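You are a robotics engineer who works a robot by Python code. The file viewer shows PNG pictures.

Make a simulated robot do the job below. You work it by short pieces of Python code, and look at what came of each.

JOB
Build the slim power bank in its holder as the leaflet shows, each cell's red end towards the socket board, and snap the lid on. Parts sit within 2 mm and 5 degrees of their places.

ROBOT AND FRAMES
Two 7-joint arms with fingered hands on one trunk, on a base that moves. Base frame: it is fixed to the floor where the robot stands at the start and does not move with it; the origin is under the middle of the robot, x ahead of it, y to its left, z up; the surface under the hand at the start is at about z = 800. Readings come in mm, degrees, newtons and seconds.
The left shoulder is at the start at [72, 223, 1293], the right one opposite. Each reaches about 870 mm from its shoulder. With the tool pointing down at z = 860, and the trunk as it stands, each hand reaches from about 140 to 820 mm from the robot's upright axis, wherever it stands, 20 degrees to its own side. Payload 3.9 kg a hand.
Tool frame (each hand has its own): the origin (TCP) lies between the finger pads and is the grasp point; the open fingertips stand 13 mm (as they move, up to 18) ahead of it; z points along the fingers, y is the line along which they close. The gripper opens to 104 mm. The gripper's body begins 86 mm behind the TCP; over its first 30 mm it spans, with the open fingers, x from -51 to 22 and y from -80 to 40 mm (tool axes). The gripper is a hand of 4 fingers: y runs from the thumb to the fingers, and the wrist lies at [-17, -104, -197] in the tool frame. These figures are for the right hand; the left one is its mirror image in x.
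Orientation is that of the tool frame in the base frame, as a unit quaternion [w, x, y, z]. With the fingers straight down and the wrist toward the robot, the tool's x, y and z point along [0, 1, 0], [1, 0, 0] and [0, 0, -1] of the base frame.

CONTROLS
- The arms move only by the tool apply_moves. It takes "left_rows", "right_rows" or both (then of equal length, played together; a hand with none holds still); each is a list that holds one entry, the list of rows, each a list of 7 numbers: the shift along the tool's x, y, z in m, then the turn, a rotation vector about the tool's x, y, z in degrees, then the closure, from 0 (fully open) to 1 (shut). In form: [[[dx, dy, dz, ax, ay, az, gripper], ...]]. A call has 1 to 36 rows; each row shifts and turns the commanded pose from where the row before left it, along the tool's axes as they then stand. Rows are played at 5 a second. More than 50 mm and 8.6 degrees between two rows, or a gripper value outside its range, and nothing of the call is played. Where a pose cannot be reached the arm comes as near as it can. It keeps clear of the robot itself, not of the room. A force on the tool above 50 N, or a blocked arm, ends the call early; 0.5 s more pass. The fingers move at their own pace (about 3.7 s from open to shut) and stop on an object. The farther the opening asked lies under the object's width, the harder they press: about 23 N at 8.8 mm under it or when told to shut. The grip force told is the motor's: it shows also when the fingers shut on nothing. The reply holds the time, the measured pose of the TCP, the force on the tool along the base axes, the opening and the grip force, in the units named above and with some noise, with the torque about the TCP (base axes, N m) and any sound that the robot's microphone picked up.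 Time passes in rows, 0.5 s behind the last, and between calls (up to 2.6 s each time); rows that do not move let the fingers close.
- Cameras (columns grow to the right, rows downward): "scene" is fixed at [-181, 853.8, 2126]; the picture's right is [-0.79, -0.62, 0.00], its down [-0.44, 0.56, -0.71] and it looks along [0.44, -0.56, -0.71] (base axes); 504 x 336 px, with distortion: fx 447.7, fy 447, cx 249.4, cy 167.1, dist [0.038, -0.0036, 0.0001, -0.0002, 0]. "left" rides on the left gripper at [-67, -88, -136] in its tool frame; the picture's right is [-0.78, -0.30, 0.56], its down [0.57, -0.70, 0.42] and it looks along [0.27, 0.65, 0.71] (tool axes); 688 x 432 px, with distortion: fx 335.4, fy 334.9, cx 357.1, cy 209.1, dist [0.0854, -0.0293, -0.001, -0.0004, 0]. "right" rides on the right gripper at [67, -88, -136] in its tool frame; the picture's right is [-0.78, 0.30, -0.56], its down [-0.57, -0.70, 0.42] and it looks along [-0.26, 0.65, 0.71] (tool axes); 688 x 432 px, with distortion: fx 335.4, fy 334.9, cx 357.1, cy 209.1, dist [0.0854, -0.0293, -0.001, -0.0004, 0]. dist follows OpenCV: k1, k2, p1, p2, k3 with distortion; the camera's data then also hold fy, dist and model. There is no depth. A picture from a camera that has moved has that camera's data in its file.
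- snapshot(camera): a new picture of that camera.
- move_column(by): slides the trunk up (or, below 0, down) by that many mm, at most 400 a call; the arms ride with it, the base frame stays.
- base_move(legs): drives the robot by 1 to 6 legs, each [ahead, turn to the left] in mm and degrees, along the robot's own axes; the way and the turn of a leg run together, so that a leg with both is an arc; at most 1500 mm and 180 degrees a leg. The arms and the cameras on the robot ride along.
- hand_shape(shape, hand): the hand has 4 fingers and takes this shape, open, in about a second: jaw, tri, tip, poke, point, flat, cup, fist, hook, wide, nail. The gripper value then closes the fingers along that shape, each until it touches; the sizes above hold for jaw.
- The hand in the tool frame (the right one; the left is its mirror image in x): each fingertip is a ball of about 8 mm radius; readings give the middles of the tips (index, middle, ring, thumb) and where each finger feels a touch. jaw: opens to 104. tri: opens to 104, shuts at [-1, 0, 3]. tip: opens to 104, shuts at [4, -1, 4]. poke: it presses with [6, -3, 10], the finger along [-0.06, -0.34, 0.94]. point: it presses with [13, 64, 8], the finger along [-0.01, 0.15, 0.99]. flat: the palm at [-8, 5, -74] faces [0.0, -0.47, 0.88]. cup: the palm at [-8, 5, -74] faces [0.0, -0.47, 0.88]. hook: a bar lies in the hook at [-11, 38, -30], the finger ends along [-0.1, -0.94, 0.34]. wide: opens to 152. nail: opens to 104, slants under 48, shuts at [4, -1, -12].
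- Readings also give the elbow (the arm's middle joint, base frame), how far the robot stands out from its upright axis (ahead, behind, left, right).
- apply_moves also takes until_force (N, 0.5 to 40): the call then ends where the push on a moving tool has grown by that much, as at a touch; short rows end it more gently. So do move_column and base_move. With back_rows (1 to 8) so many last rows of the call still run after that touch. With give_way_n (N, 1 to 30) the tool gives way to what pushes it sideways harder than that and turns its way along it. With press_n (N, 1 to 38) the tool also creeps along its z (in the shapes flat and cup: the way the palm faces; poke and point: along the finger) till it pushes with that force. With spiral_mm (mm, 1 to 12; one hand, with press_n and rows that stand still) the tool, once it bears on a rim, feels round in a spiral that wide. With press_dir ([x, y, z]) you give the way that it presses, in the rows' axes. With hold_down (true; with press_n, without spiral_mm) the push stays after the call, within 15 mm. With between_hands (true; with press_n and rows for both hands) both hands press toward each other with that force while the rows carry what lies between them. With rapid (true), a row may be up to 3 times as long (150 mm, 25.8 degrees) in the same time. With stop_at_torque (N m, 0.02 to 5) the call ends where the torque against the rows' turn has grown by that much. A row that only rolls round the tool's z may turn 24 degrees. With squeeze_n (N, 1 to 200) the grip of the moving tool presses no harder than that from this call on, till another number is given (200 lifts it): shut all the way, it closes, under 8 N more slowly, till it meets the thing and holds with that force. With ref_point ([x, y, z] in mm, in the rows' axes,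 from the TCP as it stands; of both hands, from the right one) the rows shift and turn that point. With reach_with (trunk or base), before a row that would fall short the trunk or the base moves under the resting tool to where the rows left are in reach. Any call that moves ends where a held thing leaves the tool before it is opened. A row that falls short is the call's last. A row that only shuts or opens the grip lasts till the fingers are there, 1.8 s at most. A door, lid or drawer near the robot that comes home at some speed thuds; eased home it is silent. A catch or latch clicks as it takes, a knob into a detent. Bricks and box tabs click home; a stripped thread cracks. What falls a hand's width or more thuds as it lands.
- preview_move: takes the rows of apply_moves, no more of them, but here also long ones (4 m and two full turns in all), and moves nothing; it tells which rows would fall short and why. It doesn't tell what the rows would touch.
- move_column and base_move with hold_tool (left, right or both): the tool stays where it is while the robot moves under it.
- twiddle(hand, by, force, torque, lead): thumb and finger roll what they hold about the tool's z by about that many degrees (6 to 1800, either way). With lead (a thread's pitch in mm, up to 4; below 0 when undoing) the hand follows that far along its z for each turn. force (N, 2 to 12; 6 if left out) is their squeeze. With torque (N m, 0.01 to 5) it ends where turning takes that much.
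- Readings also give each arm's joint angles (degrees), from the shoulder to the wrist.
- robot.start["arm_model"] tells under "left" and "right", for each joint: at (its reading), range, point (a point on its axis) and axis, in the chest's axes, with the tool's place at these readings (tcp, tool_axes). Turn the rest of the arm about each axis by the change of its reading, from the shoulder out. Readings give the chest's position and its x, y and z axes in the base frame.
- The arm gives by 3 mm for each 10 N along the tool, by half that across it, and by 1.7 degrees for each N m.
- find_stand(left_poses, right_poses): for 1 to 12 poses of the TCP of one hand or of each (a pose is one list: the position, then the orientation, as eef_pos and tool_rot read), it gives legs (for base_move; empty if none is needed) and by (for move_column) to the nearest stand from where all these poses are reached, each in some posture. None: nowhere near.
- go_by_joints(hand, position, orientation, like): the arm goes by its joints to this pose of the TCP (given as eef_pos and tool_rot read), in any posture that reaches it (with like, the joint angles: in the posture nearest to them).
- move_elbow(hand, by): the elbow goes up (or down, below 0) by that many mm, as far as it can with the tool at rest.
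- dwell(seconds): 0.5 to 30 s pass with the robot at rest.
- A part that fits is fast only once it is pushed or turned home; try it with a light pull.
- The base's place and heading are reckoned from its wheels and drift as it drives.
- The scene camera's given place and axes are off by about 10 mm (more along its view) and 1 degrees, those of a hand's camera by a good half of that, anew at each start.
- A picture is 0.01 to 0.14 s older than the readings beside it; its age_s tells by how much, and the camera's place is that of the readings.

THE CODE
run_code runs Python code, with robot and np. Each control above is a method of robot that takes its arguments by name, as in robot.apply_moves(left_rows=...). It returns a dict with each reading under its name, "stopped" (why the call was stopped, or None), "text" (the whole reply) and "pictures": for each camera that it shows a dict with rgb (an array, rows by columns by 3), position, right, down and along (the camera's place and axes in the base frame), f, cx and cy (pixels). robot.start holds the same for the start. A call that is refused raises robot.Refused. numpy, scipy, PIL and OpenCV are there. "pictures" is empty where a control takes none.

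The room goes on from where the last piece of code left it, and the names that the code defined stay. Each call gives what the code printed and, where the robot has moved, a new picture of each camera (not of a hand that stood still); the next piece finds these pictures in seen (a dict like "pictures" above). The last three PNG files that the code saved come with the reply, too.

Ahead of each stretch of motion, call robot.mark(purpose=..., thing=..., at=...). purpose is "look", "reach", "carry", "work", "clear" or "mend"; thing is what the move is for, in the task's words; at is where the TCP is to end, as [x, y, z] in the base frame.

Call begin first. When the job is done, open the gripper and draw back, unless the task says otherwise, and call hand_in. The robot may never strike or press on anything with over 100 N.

Request:
begin()

```text
The code runs in /workdir/runs/start0.
t: 0.0
left_eef_pos: [475.0, 170.3, 1039.5]
left_tool_rot: [0.0, 0.707, 0.707, -0.001]
left_wrist_force: [0.7, -0.3, -0.1]
left_ft_torque: [-0.02, -0.01, 0.01]
left_width: 103.6
left_gripper_force: 0.1
left_shape: jaw
left_fingertips: [[-12.0, 58.4, 3.3], [11.3, 60.4, 4.9], [35.1, 59.4, 0.1], [-0.9, -59.7, 0.7]]
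left_joint angles: [4.7, 14.7, -21.1, 134.8, -0.4, -99.8, 26.6]
left_elbow: [124.5, 284.5, 1016.6]
right_eef_pos: [412.7, -144.7, 1094.6]
right_tool_rot: [0.0, 0.708, 0.707, 0.0]
right_wrist_force: [-0.3, -0.6, 0.5]
right_ft_torque: [0.0, -0.03, -0.01]
right_width: 103.5
right_gripper_force: 0.2
right_shape: jaw
right_fingertips: [[12.0, 58.8, 3.4], [-11.0, 60.1, 3.8], [-34.4, 59.5, 0.6], [-0.6, -60.4, 0.9]]
right_joint angles: [2.9, -5.8, -26.7, 143.7, -21.3, -112.9, 12.0]
right_elbow: [108.2, -178.5, 1008.5]
trunk travel left (down, up): [-746.0, 194.0]
robot x, y, heading: [-1.5, -0.7, 0.1]
stands out: [553.0, 235.0, 352.0, 284.0]
chest position: [-0.3, -0.5, 1293.6]
chest axes: [[1.0, 0.0, -0.0001], [0.0, 1.0, 0.0], [0.0001, 0.0, 1.0]]
at 0 s; pictures: scene, right, left
```

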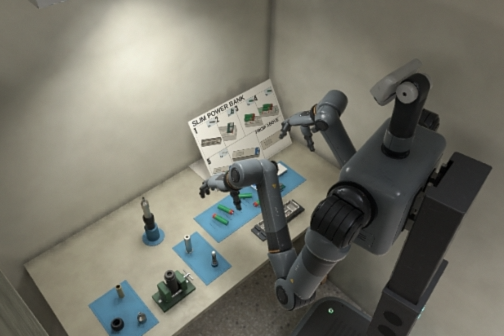

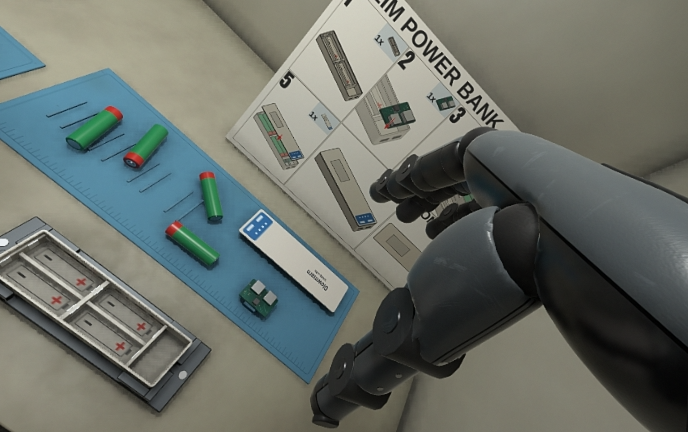

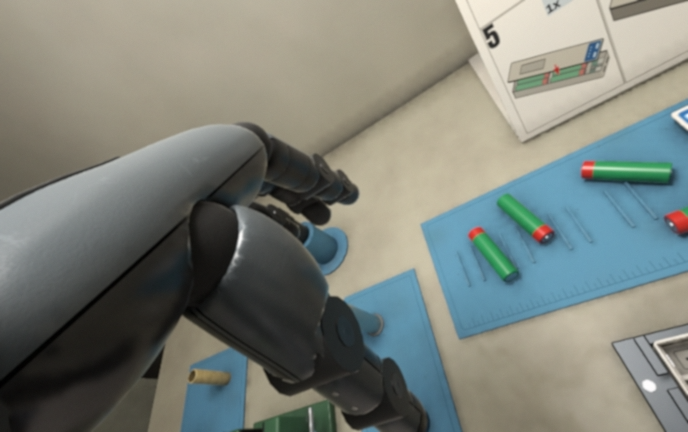

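```python
import cv2, os
from PIL import Image
print(os.getcwd())
S=robot.start
print(S.keys())
P=S['pictures']
for k,p in P.items():
    print(k,{a:(b if a!='rgb' else b.shape) for a,b in p.items()})
def save(p,name,scale=2,box=None):
    im=p['rgb'] if isinstance(p,dict) else p
    if box: im=im[box[1]:box[3],box[0]:box[2]]
    im=cv2.resize(np.ascontiguousarray(im),None,fx=scale,fy=scale,interpolation=cv2.INTER_CUBIC)
    Image.fromarray(im).save(name)
save(P['scene'],'scene.png',6,(170,65,340,265))
save(P['right'],'right.png',2.5)
save(P['left'],'left.png',2.5)
print(S['arm_model'])
```

```text
/workdir/runs/start0
dict_keys(['stopped', 'text', 't', 'left_eef_pos', 'left_tool_rot', 'left_wrist_force', 'left_ft_torque', 'left_width', 'left_gripper_force', 'left_shape', 'left_fingertips', 'left_joint angles', 'left_elbow', 'right_eef_pos', 'right_tool_rot', 'right_wrist_force', 'right_ft_torque', 'right_width', 'right_gripper_force', 'right_shape', 'right_fingertips', 'right_joint angles', 'right_elbow', 'trunk travel left (down, up)', 'robot x, y, heading', 'stands out', 'chest position', 'chest axes', 'pictures', 'arm_model'])
scene {'position': array([-181. ,  853.8, 2126. ]), 'right': array([-0.7871, -0.6169,  0.    ]), 'down': array([-0.4373,  0.558 , -0.7053]), 'along': array([ 0.4351, -0.5551, -0.7089]), 'f': 447.7, 'cx': 249.4, 'cy': 167.1, 'fy': 447.0, 'dist': array([ 0.038 , -0.0036,  0.0001, -0.0002,  0.    ]), 'model': 'radial', 'age_s': 0.05, 'rgb': (336, 504, 3)}
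right {'position': array([ 326. ,  -77.8, 1230.9]), 'right': array([ 0.2958, -0.7765,  0.5563]), 'down': array([-0.702 , -0.5717, -0.4247]), 'along': array([ 0.6478, -0.2649, -0.7143]), 'f': 335.4, 'cx': 357.1, 'cy': 209.1, 'fy': 334.9, 'dist': array([ 0.0854, -0.0293, -0.001 , -0.0004,  0.    ]), 'model': 'radial', 'age_s': 0.035, 'rgb': (432, 688, 3)}
left {'position': array([ 387.8,  102.6, 1176.2]), 'right': array([-0.296 , -0.7765, -0.5563]), 'down': array([-0.701 ,  0.5722, -0.4257]), 'along': array([ 0.6488,  0.2639, -0.7137]), 'f': 335.4, 'cx': 357.1, 'cy': 209.1, 'fy': 334.9, 'dist': array([ 0.0854, -0.0293, -0.001 , -0.0004,  0.    ]), 'model': 'radial', 'age_s': 0.04, 'rgb': (432, 688, 3)}
{'left': {'at': [4.69, 14.66, -21.12, 134.78, -0.41, -99.8, 26.58], 'range': [[-66.0, 170.0], [-23.0, 147.0], [-147.0, 147.0], [2.0, 144.0], [-164.0, 164.0], [-115.0, 115.0], [-172.0, 172.0]], 'point': [[69.8, 153.5, 0.1], [71.5, 223.0, 0.2], [78.6, 244.9, -83.5], [122.8, 284.8, -279.2], [209.6, 234.3, -227.3], [371.0, 187.1, -56.4], [404.1, 187.1, -100.3]], 'axis': [[0.0, -0.9553, -0.2956], [0.9966, -0.0242, 0.0782], [-0.0818, -0.2521, 0.9642], [-0.3625, -0.8937, -0.2644], [-0.6014, 0.441, -0.6662], [-0.3574, -0.8943, -0.2694], [-0.6018, -0.0001, 0.7986]], 'slides': [False, False, False, False, False, False, False], 'tcp': [475.5, 170.3, -252.9], 'tool_axes': [[0.0, 1.0, 0.0001], [1.0, 0.0, 0.0], [0.0, 0.0001, -1.0]]}, 'right': {'at': [2.92, -5.75, -26.69, 143.72, -21.29, -112.93, 11.99], 'range': [[-66.0, 170.0], [-23.0, 147.0], [-147.0, 147.0], [2.0, 144.0], [-164.0, 164.0], [-115.0, 115.0], [-172.0, 172.0]], 'point': [[69.8, -153.6, 0.1], [70.9, -223.1, 0.1], [75.0, -214.4, -86.1], [110.8, -180.3, -284.7], [185.7, -146.6, -207.0], [308.3, -162.5, -1.5], [341.4, -162.5, -45.4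]], 'axis': [[0.0, -0.9553, 0.2955], [-0.9987, -0.015, -0.0487], [0.047, 0.1006, -0.9938], [0.4663, -0.8821, -0.0672], [0.4849, 0.1913, 0.8534], [0.1659, -0.9782, 0.125], [0.6019, 0.0, -0.7985]], 'slides': [False, False, False, False, False, False, False], 'tcp': [412.8, -145.7, -198.0], 'tool_axes': [[0.0, 1.0, 0.0], [1.0, 0.0, 0.0001], [0.0001, 0.0, -1.0]]}}
at 0 s; pictures: scene.png, right.png, left.png
```

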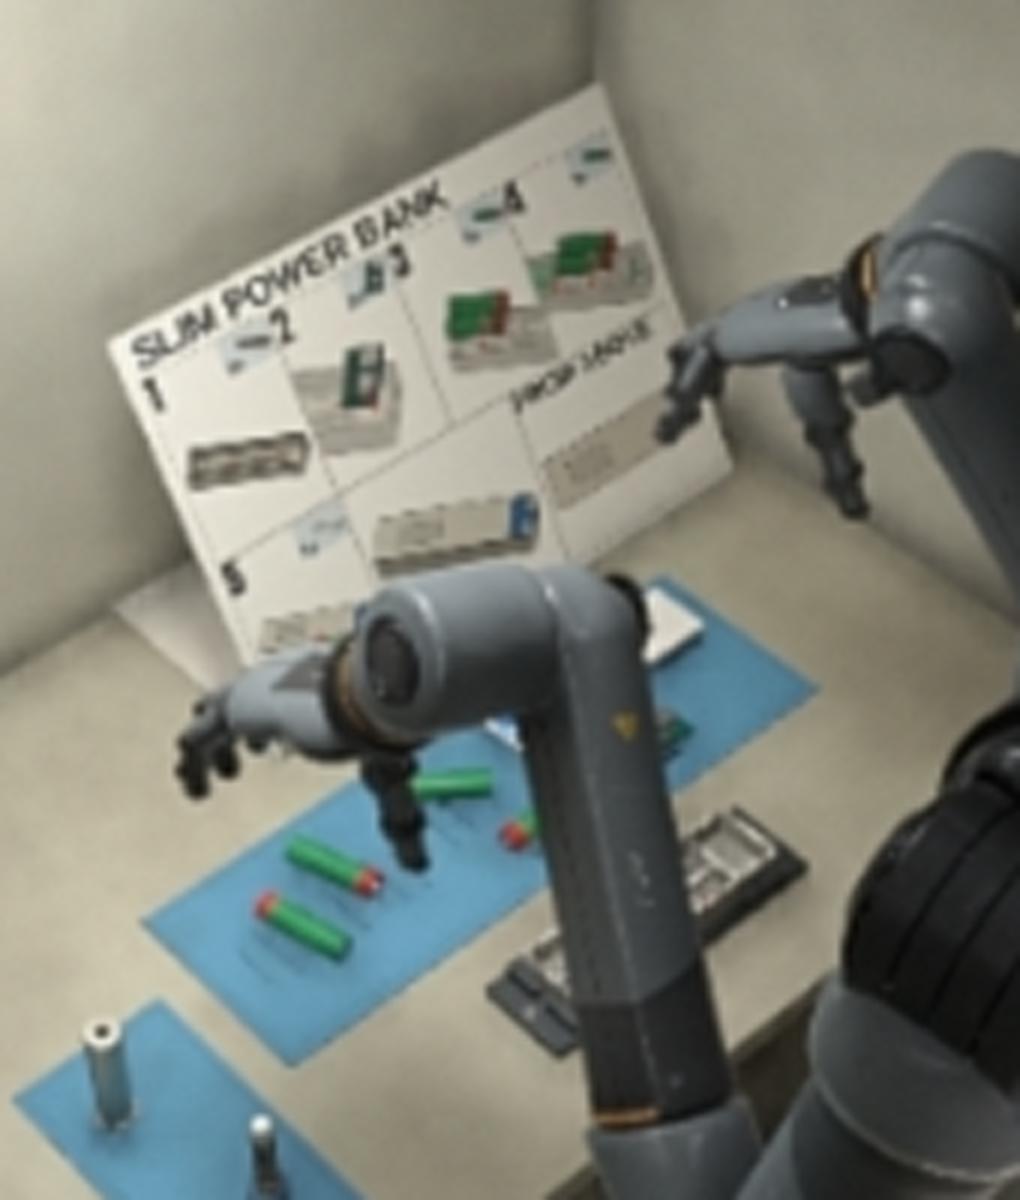

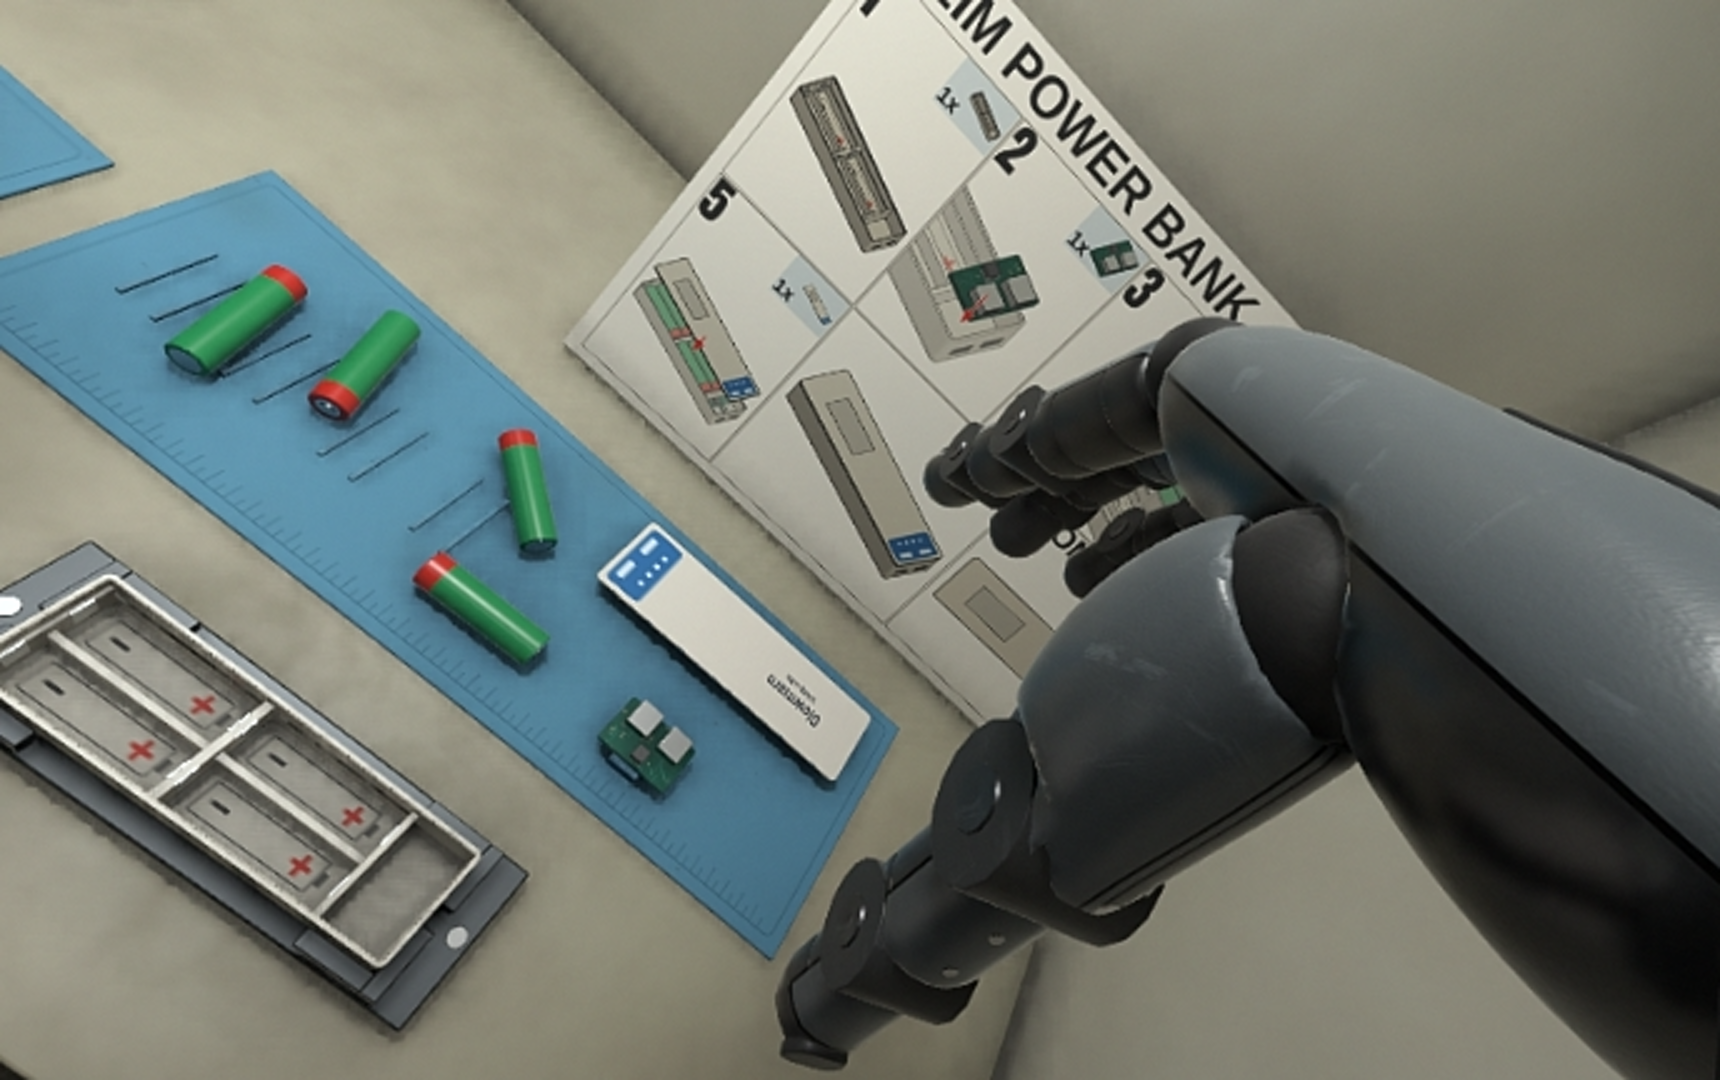

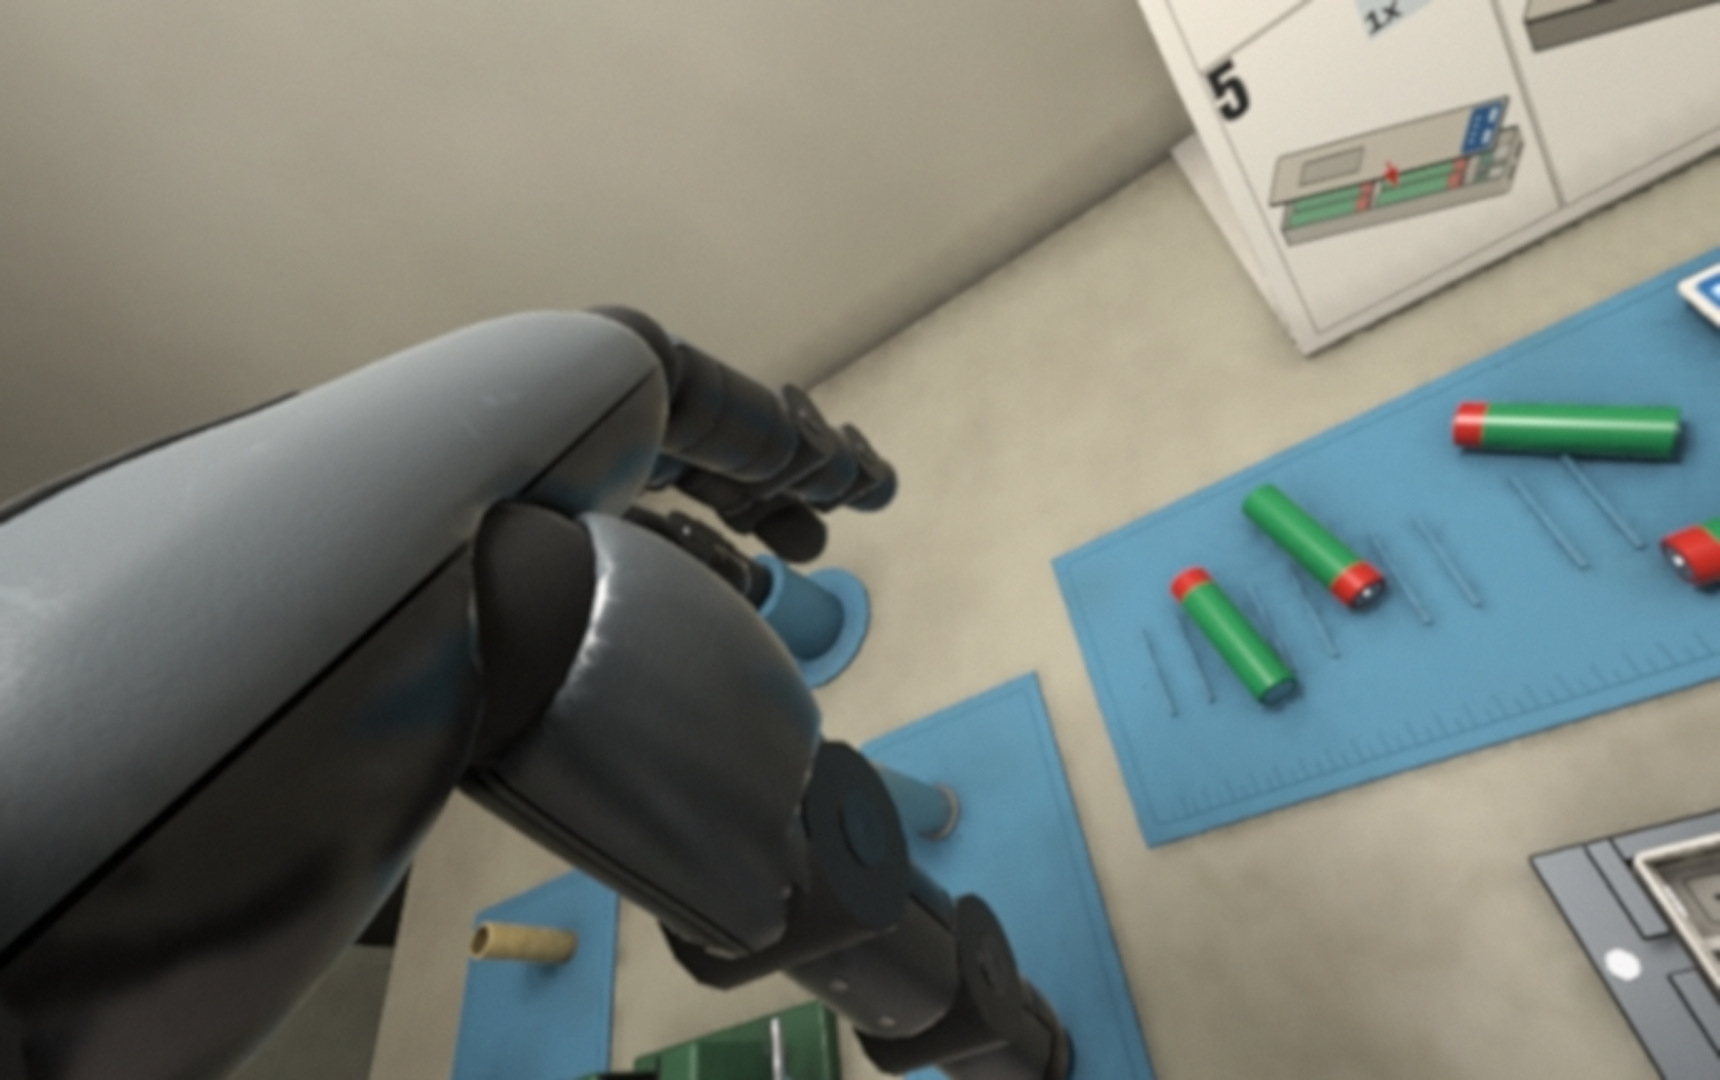

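```python
from scipy.spatial.transform import Rotation as Rot
def K(p): return np.array([[p['f'],0,p['cx']],[0,p['fy'],p['cy']],[0,0,1.]])
def RC(p):
    R=np.array([p['right'],p['down'],p['along']],float)
    u,s,vt=np.linalg.svd(R); return u@vt
def proj(p,X):
    X=np.asarray(X,float); sh=X.shape[:-1]
    c=(X.reshape(-1,3)-p['position'])@RC(p).T
    x=c[:,0]/c[:,2]; y=c[:,1]/c[:,2]
    k1,k2,p1,p2,k3=p['dist']; r2=x*x+y*y
    d=1+k1*r2+k2*r2**2
    xd=x*d+2*p1*x*y+p2*(r2+2*x*x); yd=y*d+p1*(r2+2*y*y)+2*p2*x*y
    uv=np.stack([p['f']*xd+p['cx'],p['fy']*yd+p['cy']],-1)
    uv[(c[:,2]<=1)|(r2>2.6)]=-1000
    return uv.reshape(sh+(2,))
def ray(p,uv):
    n=cv2.undistortPointsIter(np.array(uv,float).reshape(-1,1,2),K(p),np.array(p['dist'],float),None,None,(3,50,1e-9)).reshape(-1,2)
    d=np.c_[n,np.ones(len(n))]@RC(p)
    d/=np.linalg.norm(d,axis=1)[:,None]
    return d[0] if np.ndim(uv)==1 else d
def onz(p,uv,z):
    d=ray(p,uv); t=(z-p['position'][2])/d[...,2]
    return p['position']+d*np.asarray(t)[...,None]
def tri(obs):
    A=np.zeros((3,3));b=np.zeros(3)
    for p,uv in obs:
        d=ray(p,uv);M=np.eye(3)-np.outer(d,d);A+=M;b+=M@p['position']
    X=np.linalg.solve(A,b)
    return X,[np.round(proj(p,X)-uv,1) for p,uv in obs]
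def ortho(p,z,xr,yr,s=3,grid=20,name=None):
    # picture: up=+x, right=-y
    xs=np.arange(xr[1],xr[0],-1/s); ys=np.arange(yr[1],yr[0],-1/s)
    X,Y=np.meshgrid(xs,ys,indexing='ij')
    uv=proj(p,np.stack([X,Y,np.full_like(X,z)],-1)).astype(np.float32)
    im=cv2.remap(np.ascontiguousarray(p['rgb']),uv[...,0],uv[...,1],cv2.INTER_CUBIC)
    if grid:
        o=im.copy()
        for x in range(int(np.ceil(xr[0]/grid))*grid,int(xr[1]),grid):
            r=int(round((xr[1]-x)*s)); cv2.line(o,(0,r),(im.shape[1],r),(255,255,0),1)
        for y in range(int(np.ceil(yr[0]/grid))*grid,int(yr[1]),grid):
            c=int(round((yr[1]-y)*s)); cv2.line(o,(c,0),(c,im.shape[0]),(255,255,0),1)
        im=cv2.addWeighted(im,.75,o,.25,0)
        for x in range(int(np.ceil(xr[0]/grid))*grid,int(xr[1]),grid):
            r=int(round((xr[1]-x)*s)); cv2.putText(im,str(x),(2,r-2),0,.45,(255,255,0),1)
        for y in range(int(np.ceil(yr[0]/grid))*grid,int(yr[1]),grid):
            c=int(round((yr[1]-y)*s)); cv2.putText(im,str(y),(c+2,12),0,.45,(255,255,0),1)
    if name: Image.fromarray(im).save(name)
    return im
def u25(a,b): return np.array([(a+.5)/2.5-.5,(b+.5)/2.5-.5])
print(tri([(P['right'],u25(272,170)),(P['left'],u25(1053,561))]))
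print(tri([(P['right'],u25(114,165)),(P['left'],u25(1036,673))]))
print(tri([(P['right'],u25(92,541)),(P['left'],u25(1530,858))]))
print(tri([(P['right'],u25(7,605)),(P['left'],u25(1623,964))]))
print(tri([(P['right'],u25(326,407)),(P['left'],u25(1368,594))]))
print(tri([(P['right'],u25(108,577)),(P['left'],u25(1637,857))]))
print(tri([(P['right'],u25(566,345)),(P['left'],u25(1310,354))]))
ortho(P['right'],800,(300,700),(-330,230),3,20,'o1.png')
ortho(P['left'],800,(300,700),(-330,230),3,20,'o2.png')
ortho(P['scene'],800,(200,900),(-500,700),1.4,50,'o3.png');
```

```text
(array([660.64128841, 168.25904708, 783.03832092]), [array([-5.3,  3.5]), array([-2.2, -5.3])])
(array([609.52525585, 206.14483031, 780.30338535]), [array([-7.3,  3.3]), array([-2. , -6.2])])
(array([444.4748799 ,  75.14589428, 801.55021765]), [array([-11.9,   4.8]), array([ -4.2, -11.8])])
(array([410.44417848,  74.4120143 , 805.80047293]), [array([-13.7,   5.2]), array([ -4.9, -13.7])])
(array([547.6246409 ,  58.08410651, 801.6085221 ]), [array([-6.6,  3.8]), array([-3.1, -7.4])])
(array([430.11653747,  53.83555335, 824.40291762]), [array([-11.1,   4.8]), array([ -4.9, -11.8])])
(array([672.40604883,   3.00248896, 791.76094983]), [array([-4. ,  3.6]), array([-2.8, -5.7])])
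at 0 s; pictures: o1.png, o2.png, o3.png
```

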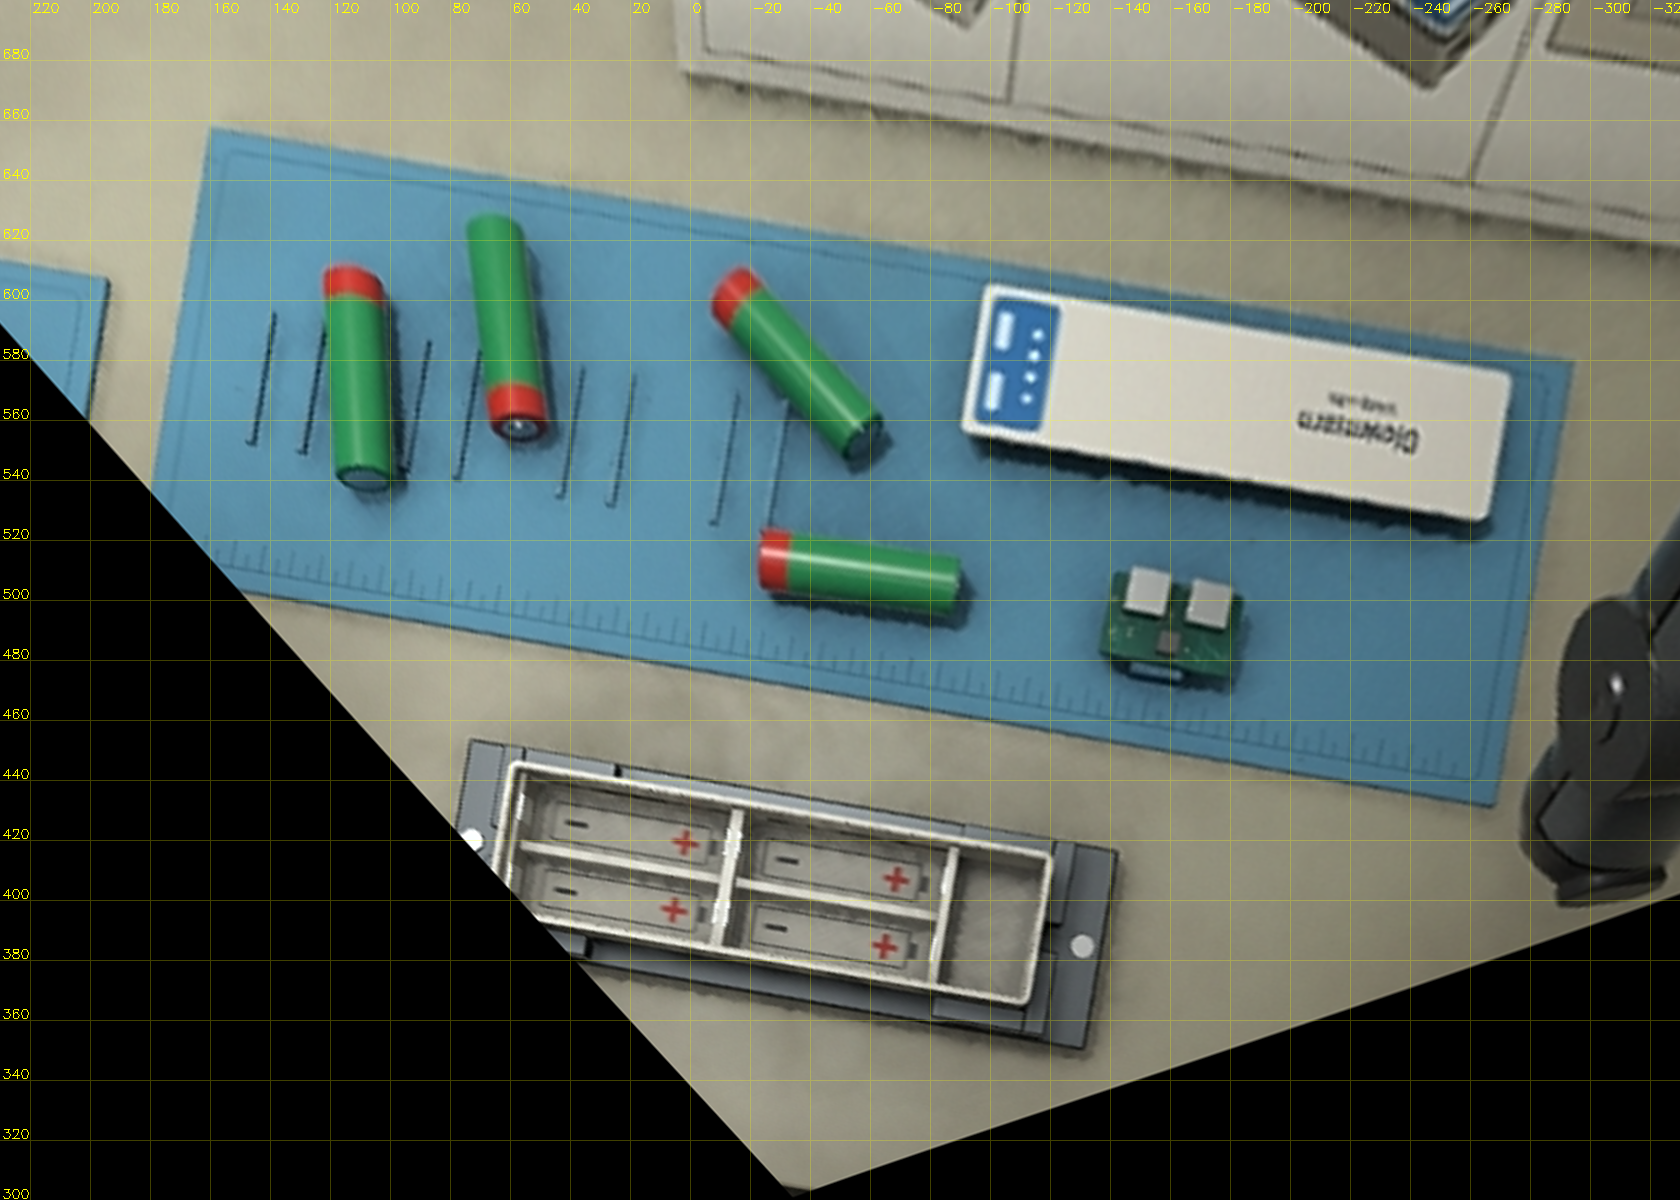

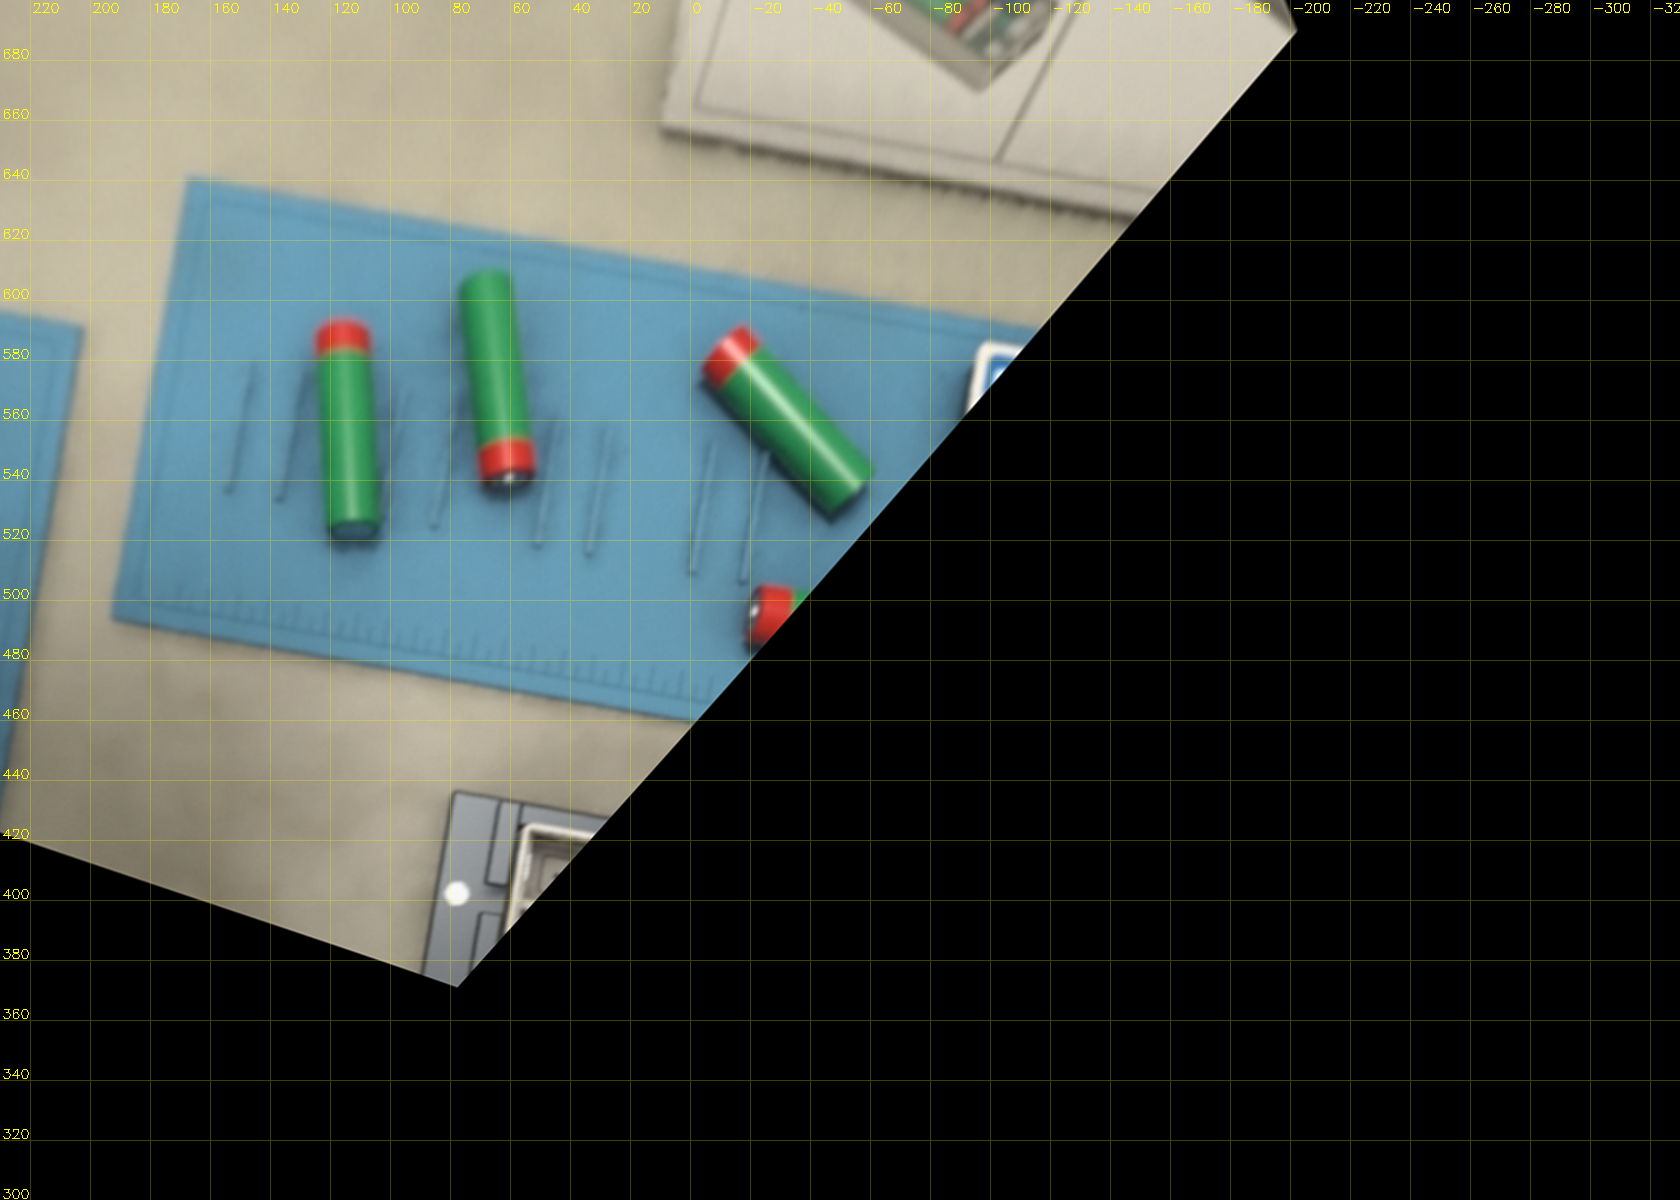

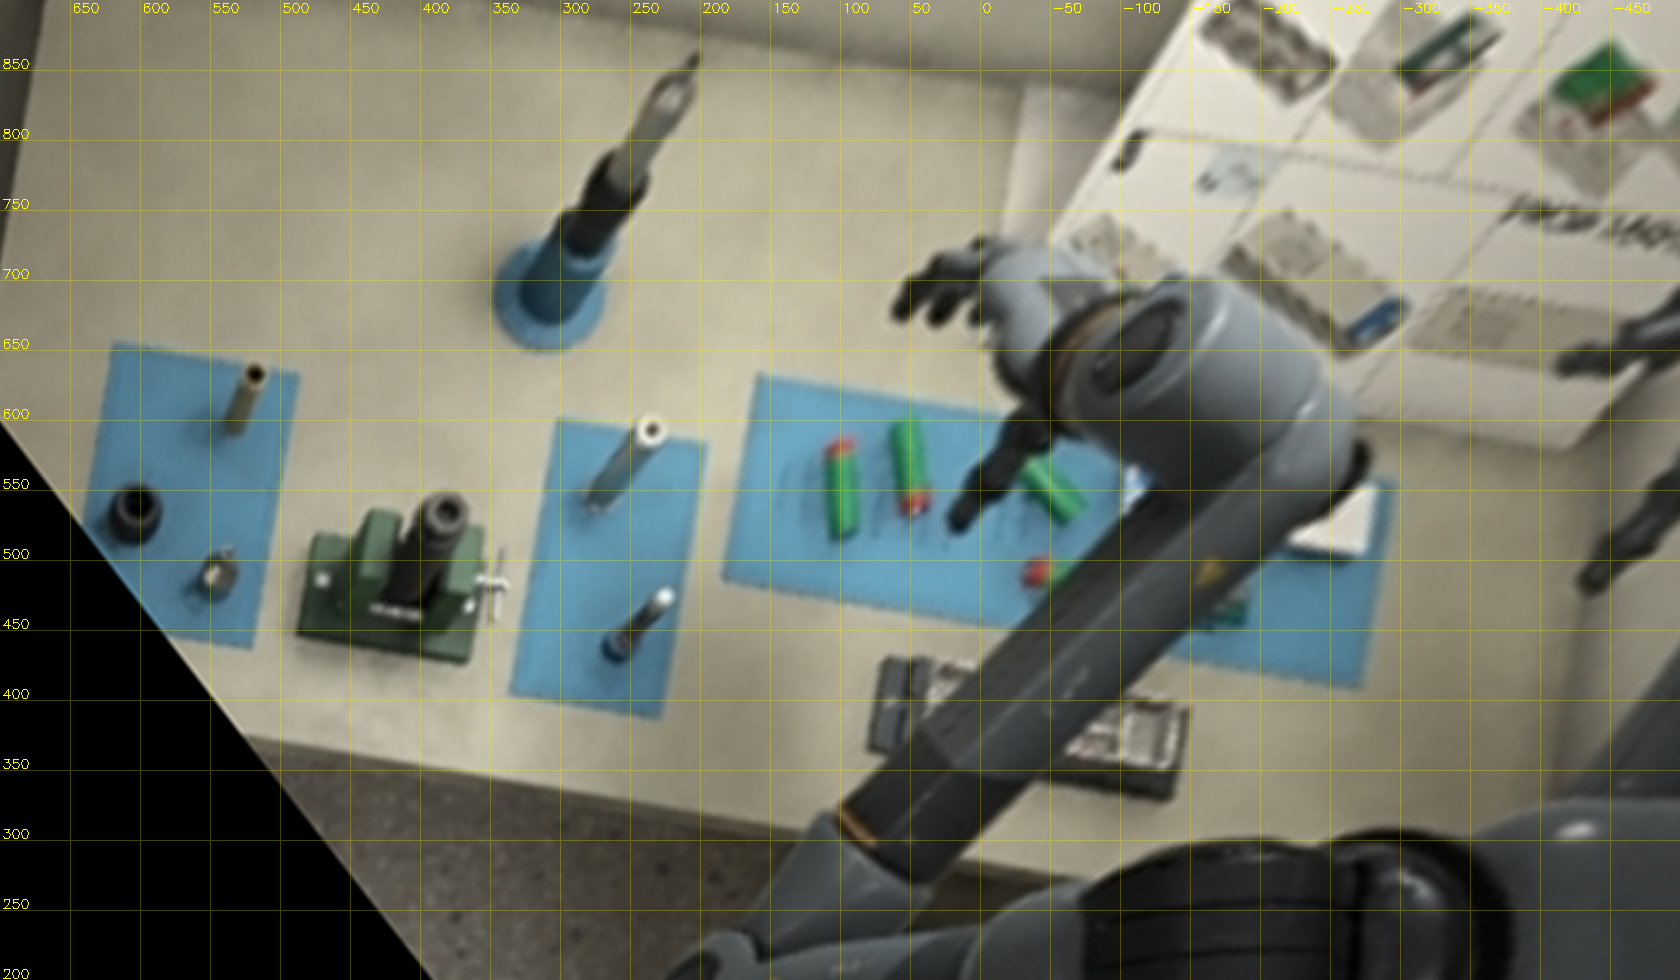

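```python
def snap(cam,n=4):
    rs=[robot.snapshot(camera=cam) for i in range(n)]
    ps=[r['pictures'][cam] for r in rs]
    p=dict(ps[-1])
    p['rgb']=np.clip(np.mean([q['rgb'].astype(float) for q in ps],0)+.5,0,255).astype(np.uint8)
    for k in ('position','right','down','along'): p[k]=np.mean([q[k] for q in ps],0)
    p['rs']=[{k:v for k,v in r.items() if k!='pictures'} for r in rs]
    p['all']=[(q['position'],q['along']) for q in ps]
    return p
R0=snap('right',6);L0=snap('left',6);S0=snap('scene',6)
print(R0['rs'][0]['text']); print(R0['all'])
def rect(p,pts,W=1400,H=1000):
    und=cv2.undistortPoints(np.array(pts,float).reshape(-1,1,2),K(p),p['dist'],P=K(p)).reshape(-1,2)
    return und
def planeview(p,O,U,V,ur,vr,s):
    us=np.arange(ur[0],ur[1],1/s);vs=np.arange(vr[1],vr[0],-1/s)
    Vv,Uu=np.meshgrid(vs,us,indexing='ij')
    X=np.array(O)+Uu[...,None]*np.array(U)+Vv[...,None]*np.array(V)
    uv=proj(p,X).astype(np.float32)
    return cv2.remap(np.ascontiguousarray(p['rgb']),uv[...,0],uv[...,1],cv2.INTER_CUBIC)
a=np.radians(-9.8)
U=np.array([np.sin(a),-np.cos(a),0]);F=np.array([np.cos(a),np.sin(a),0])
t=np.radians(60);V=F*np.cos(t)+np.array([0,0,1])*np.sin(t)
Image.fromarray(planeview(R0,[676,3,800],U,V,(-20,460),(-10,340),3.5)).save('l1.png')
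Image.fromarray(planeview(S0,[652,-3,800],U,V,(-20,460),(-10,340),3.5)).save('l2.png')
save(R0,'c.png',7,(0,200,230,425))
```

```text
taken
[(array([ 326. ,  -77.8, 1230.9]), array([ 0.6478, -0.2649, -0.7143])), (array([ 326. ,  -77.8, 1230.9]), array([ 0.6478, -0.2649, -0.7143])), (array([ 326. ,  -77.8, 1230.9]), array([ 0.6478, -0.2649, -0.7143])), (array([ 326. ,  -77.8, 1230.9]), array([ 0.6478, -0.2649, -0.7143])), (array([ 326. ,  -77.8, 1230.9]), array([ 0.6478, -0.2649, -0.7143])), (array([ 326. ,  -77.8, 1230.9]), array([ 0.6478, -0.2649, -0.7143]))]
at 0 s; pictures: l1.png, l2.png, c.png
```

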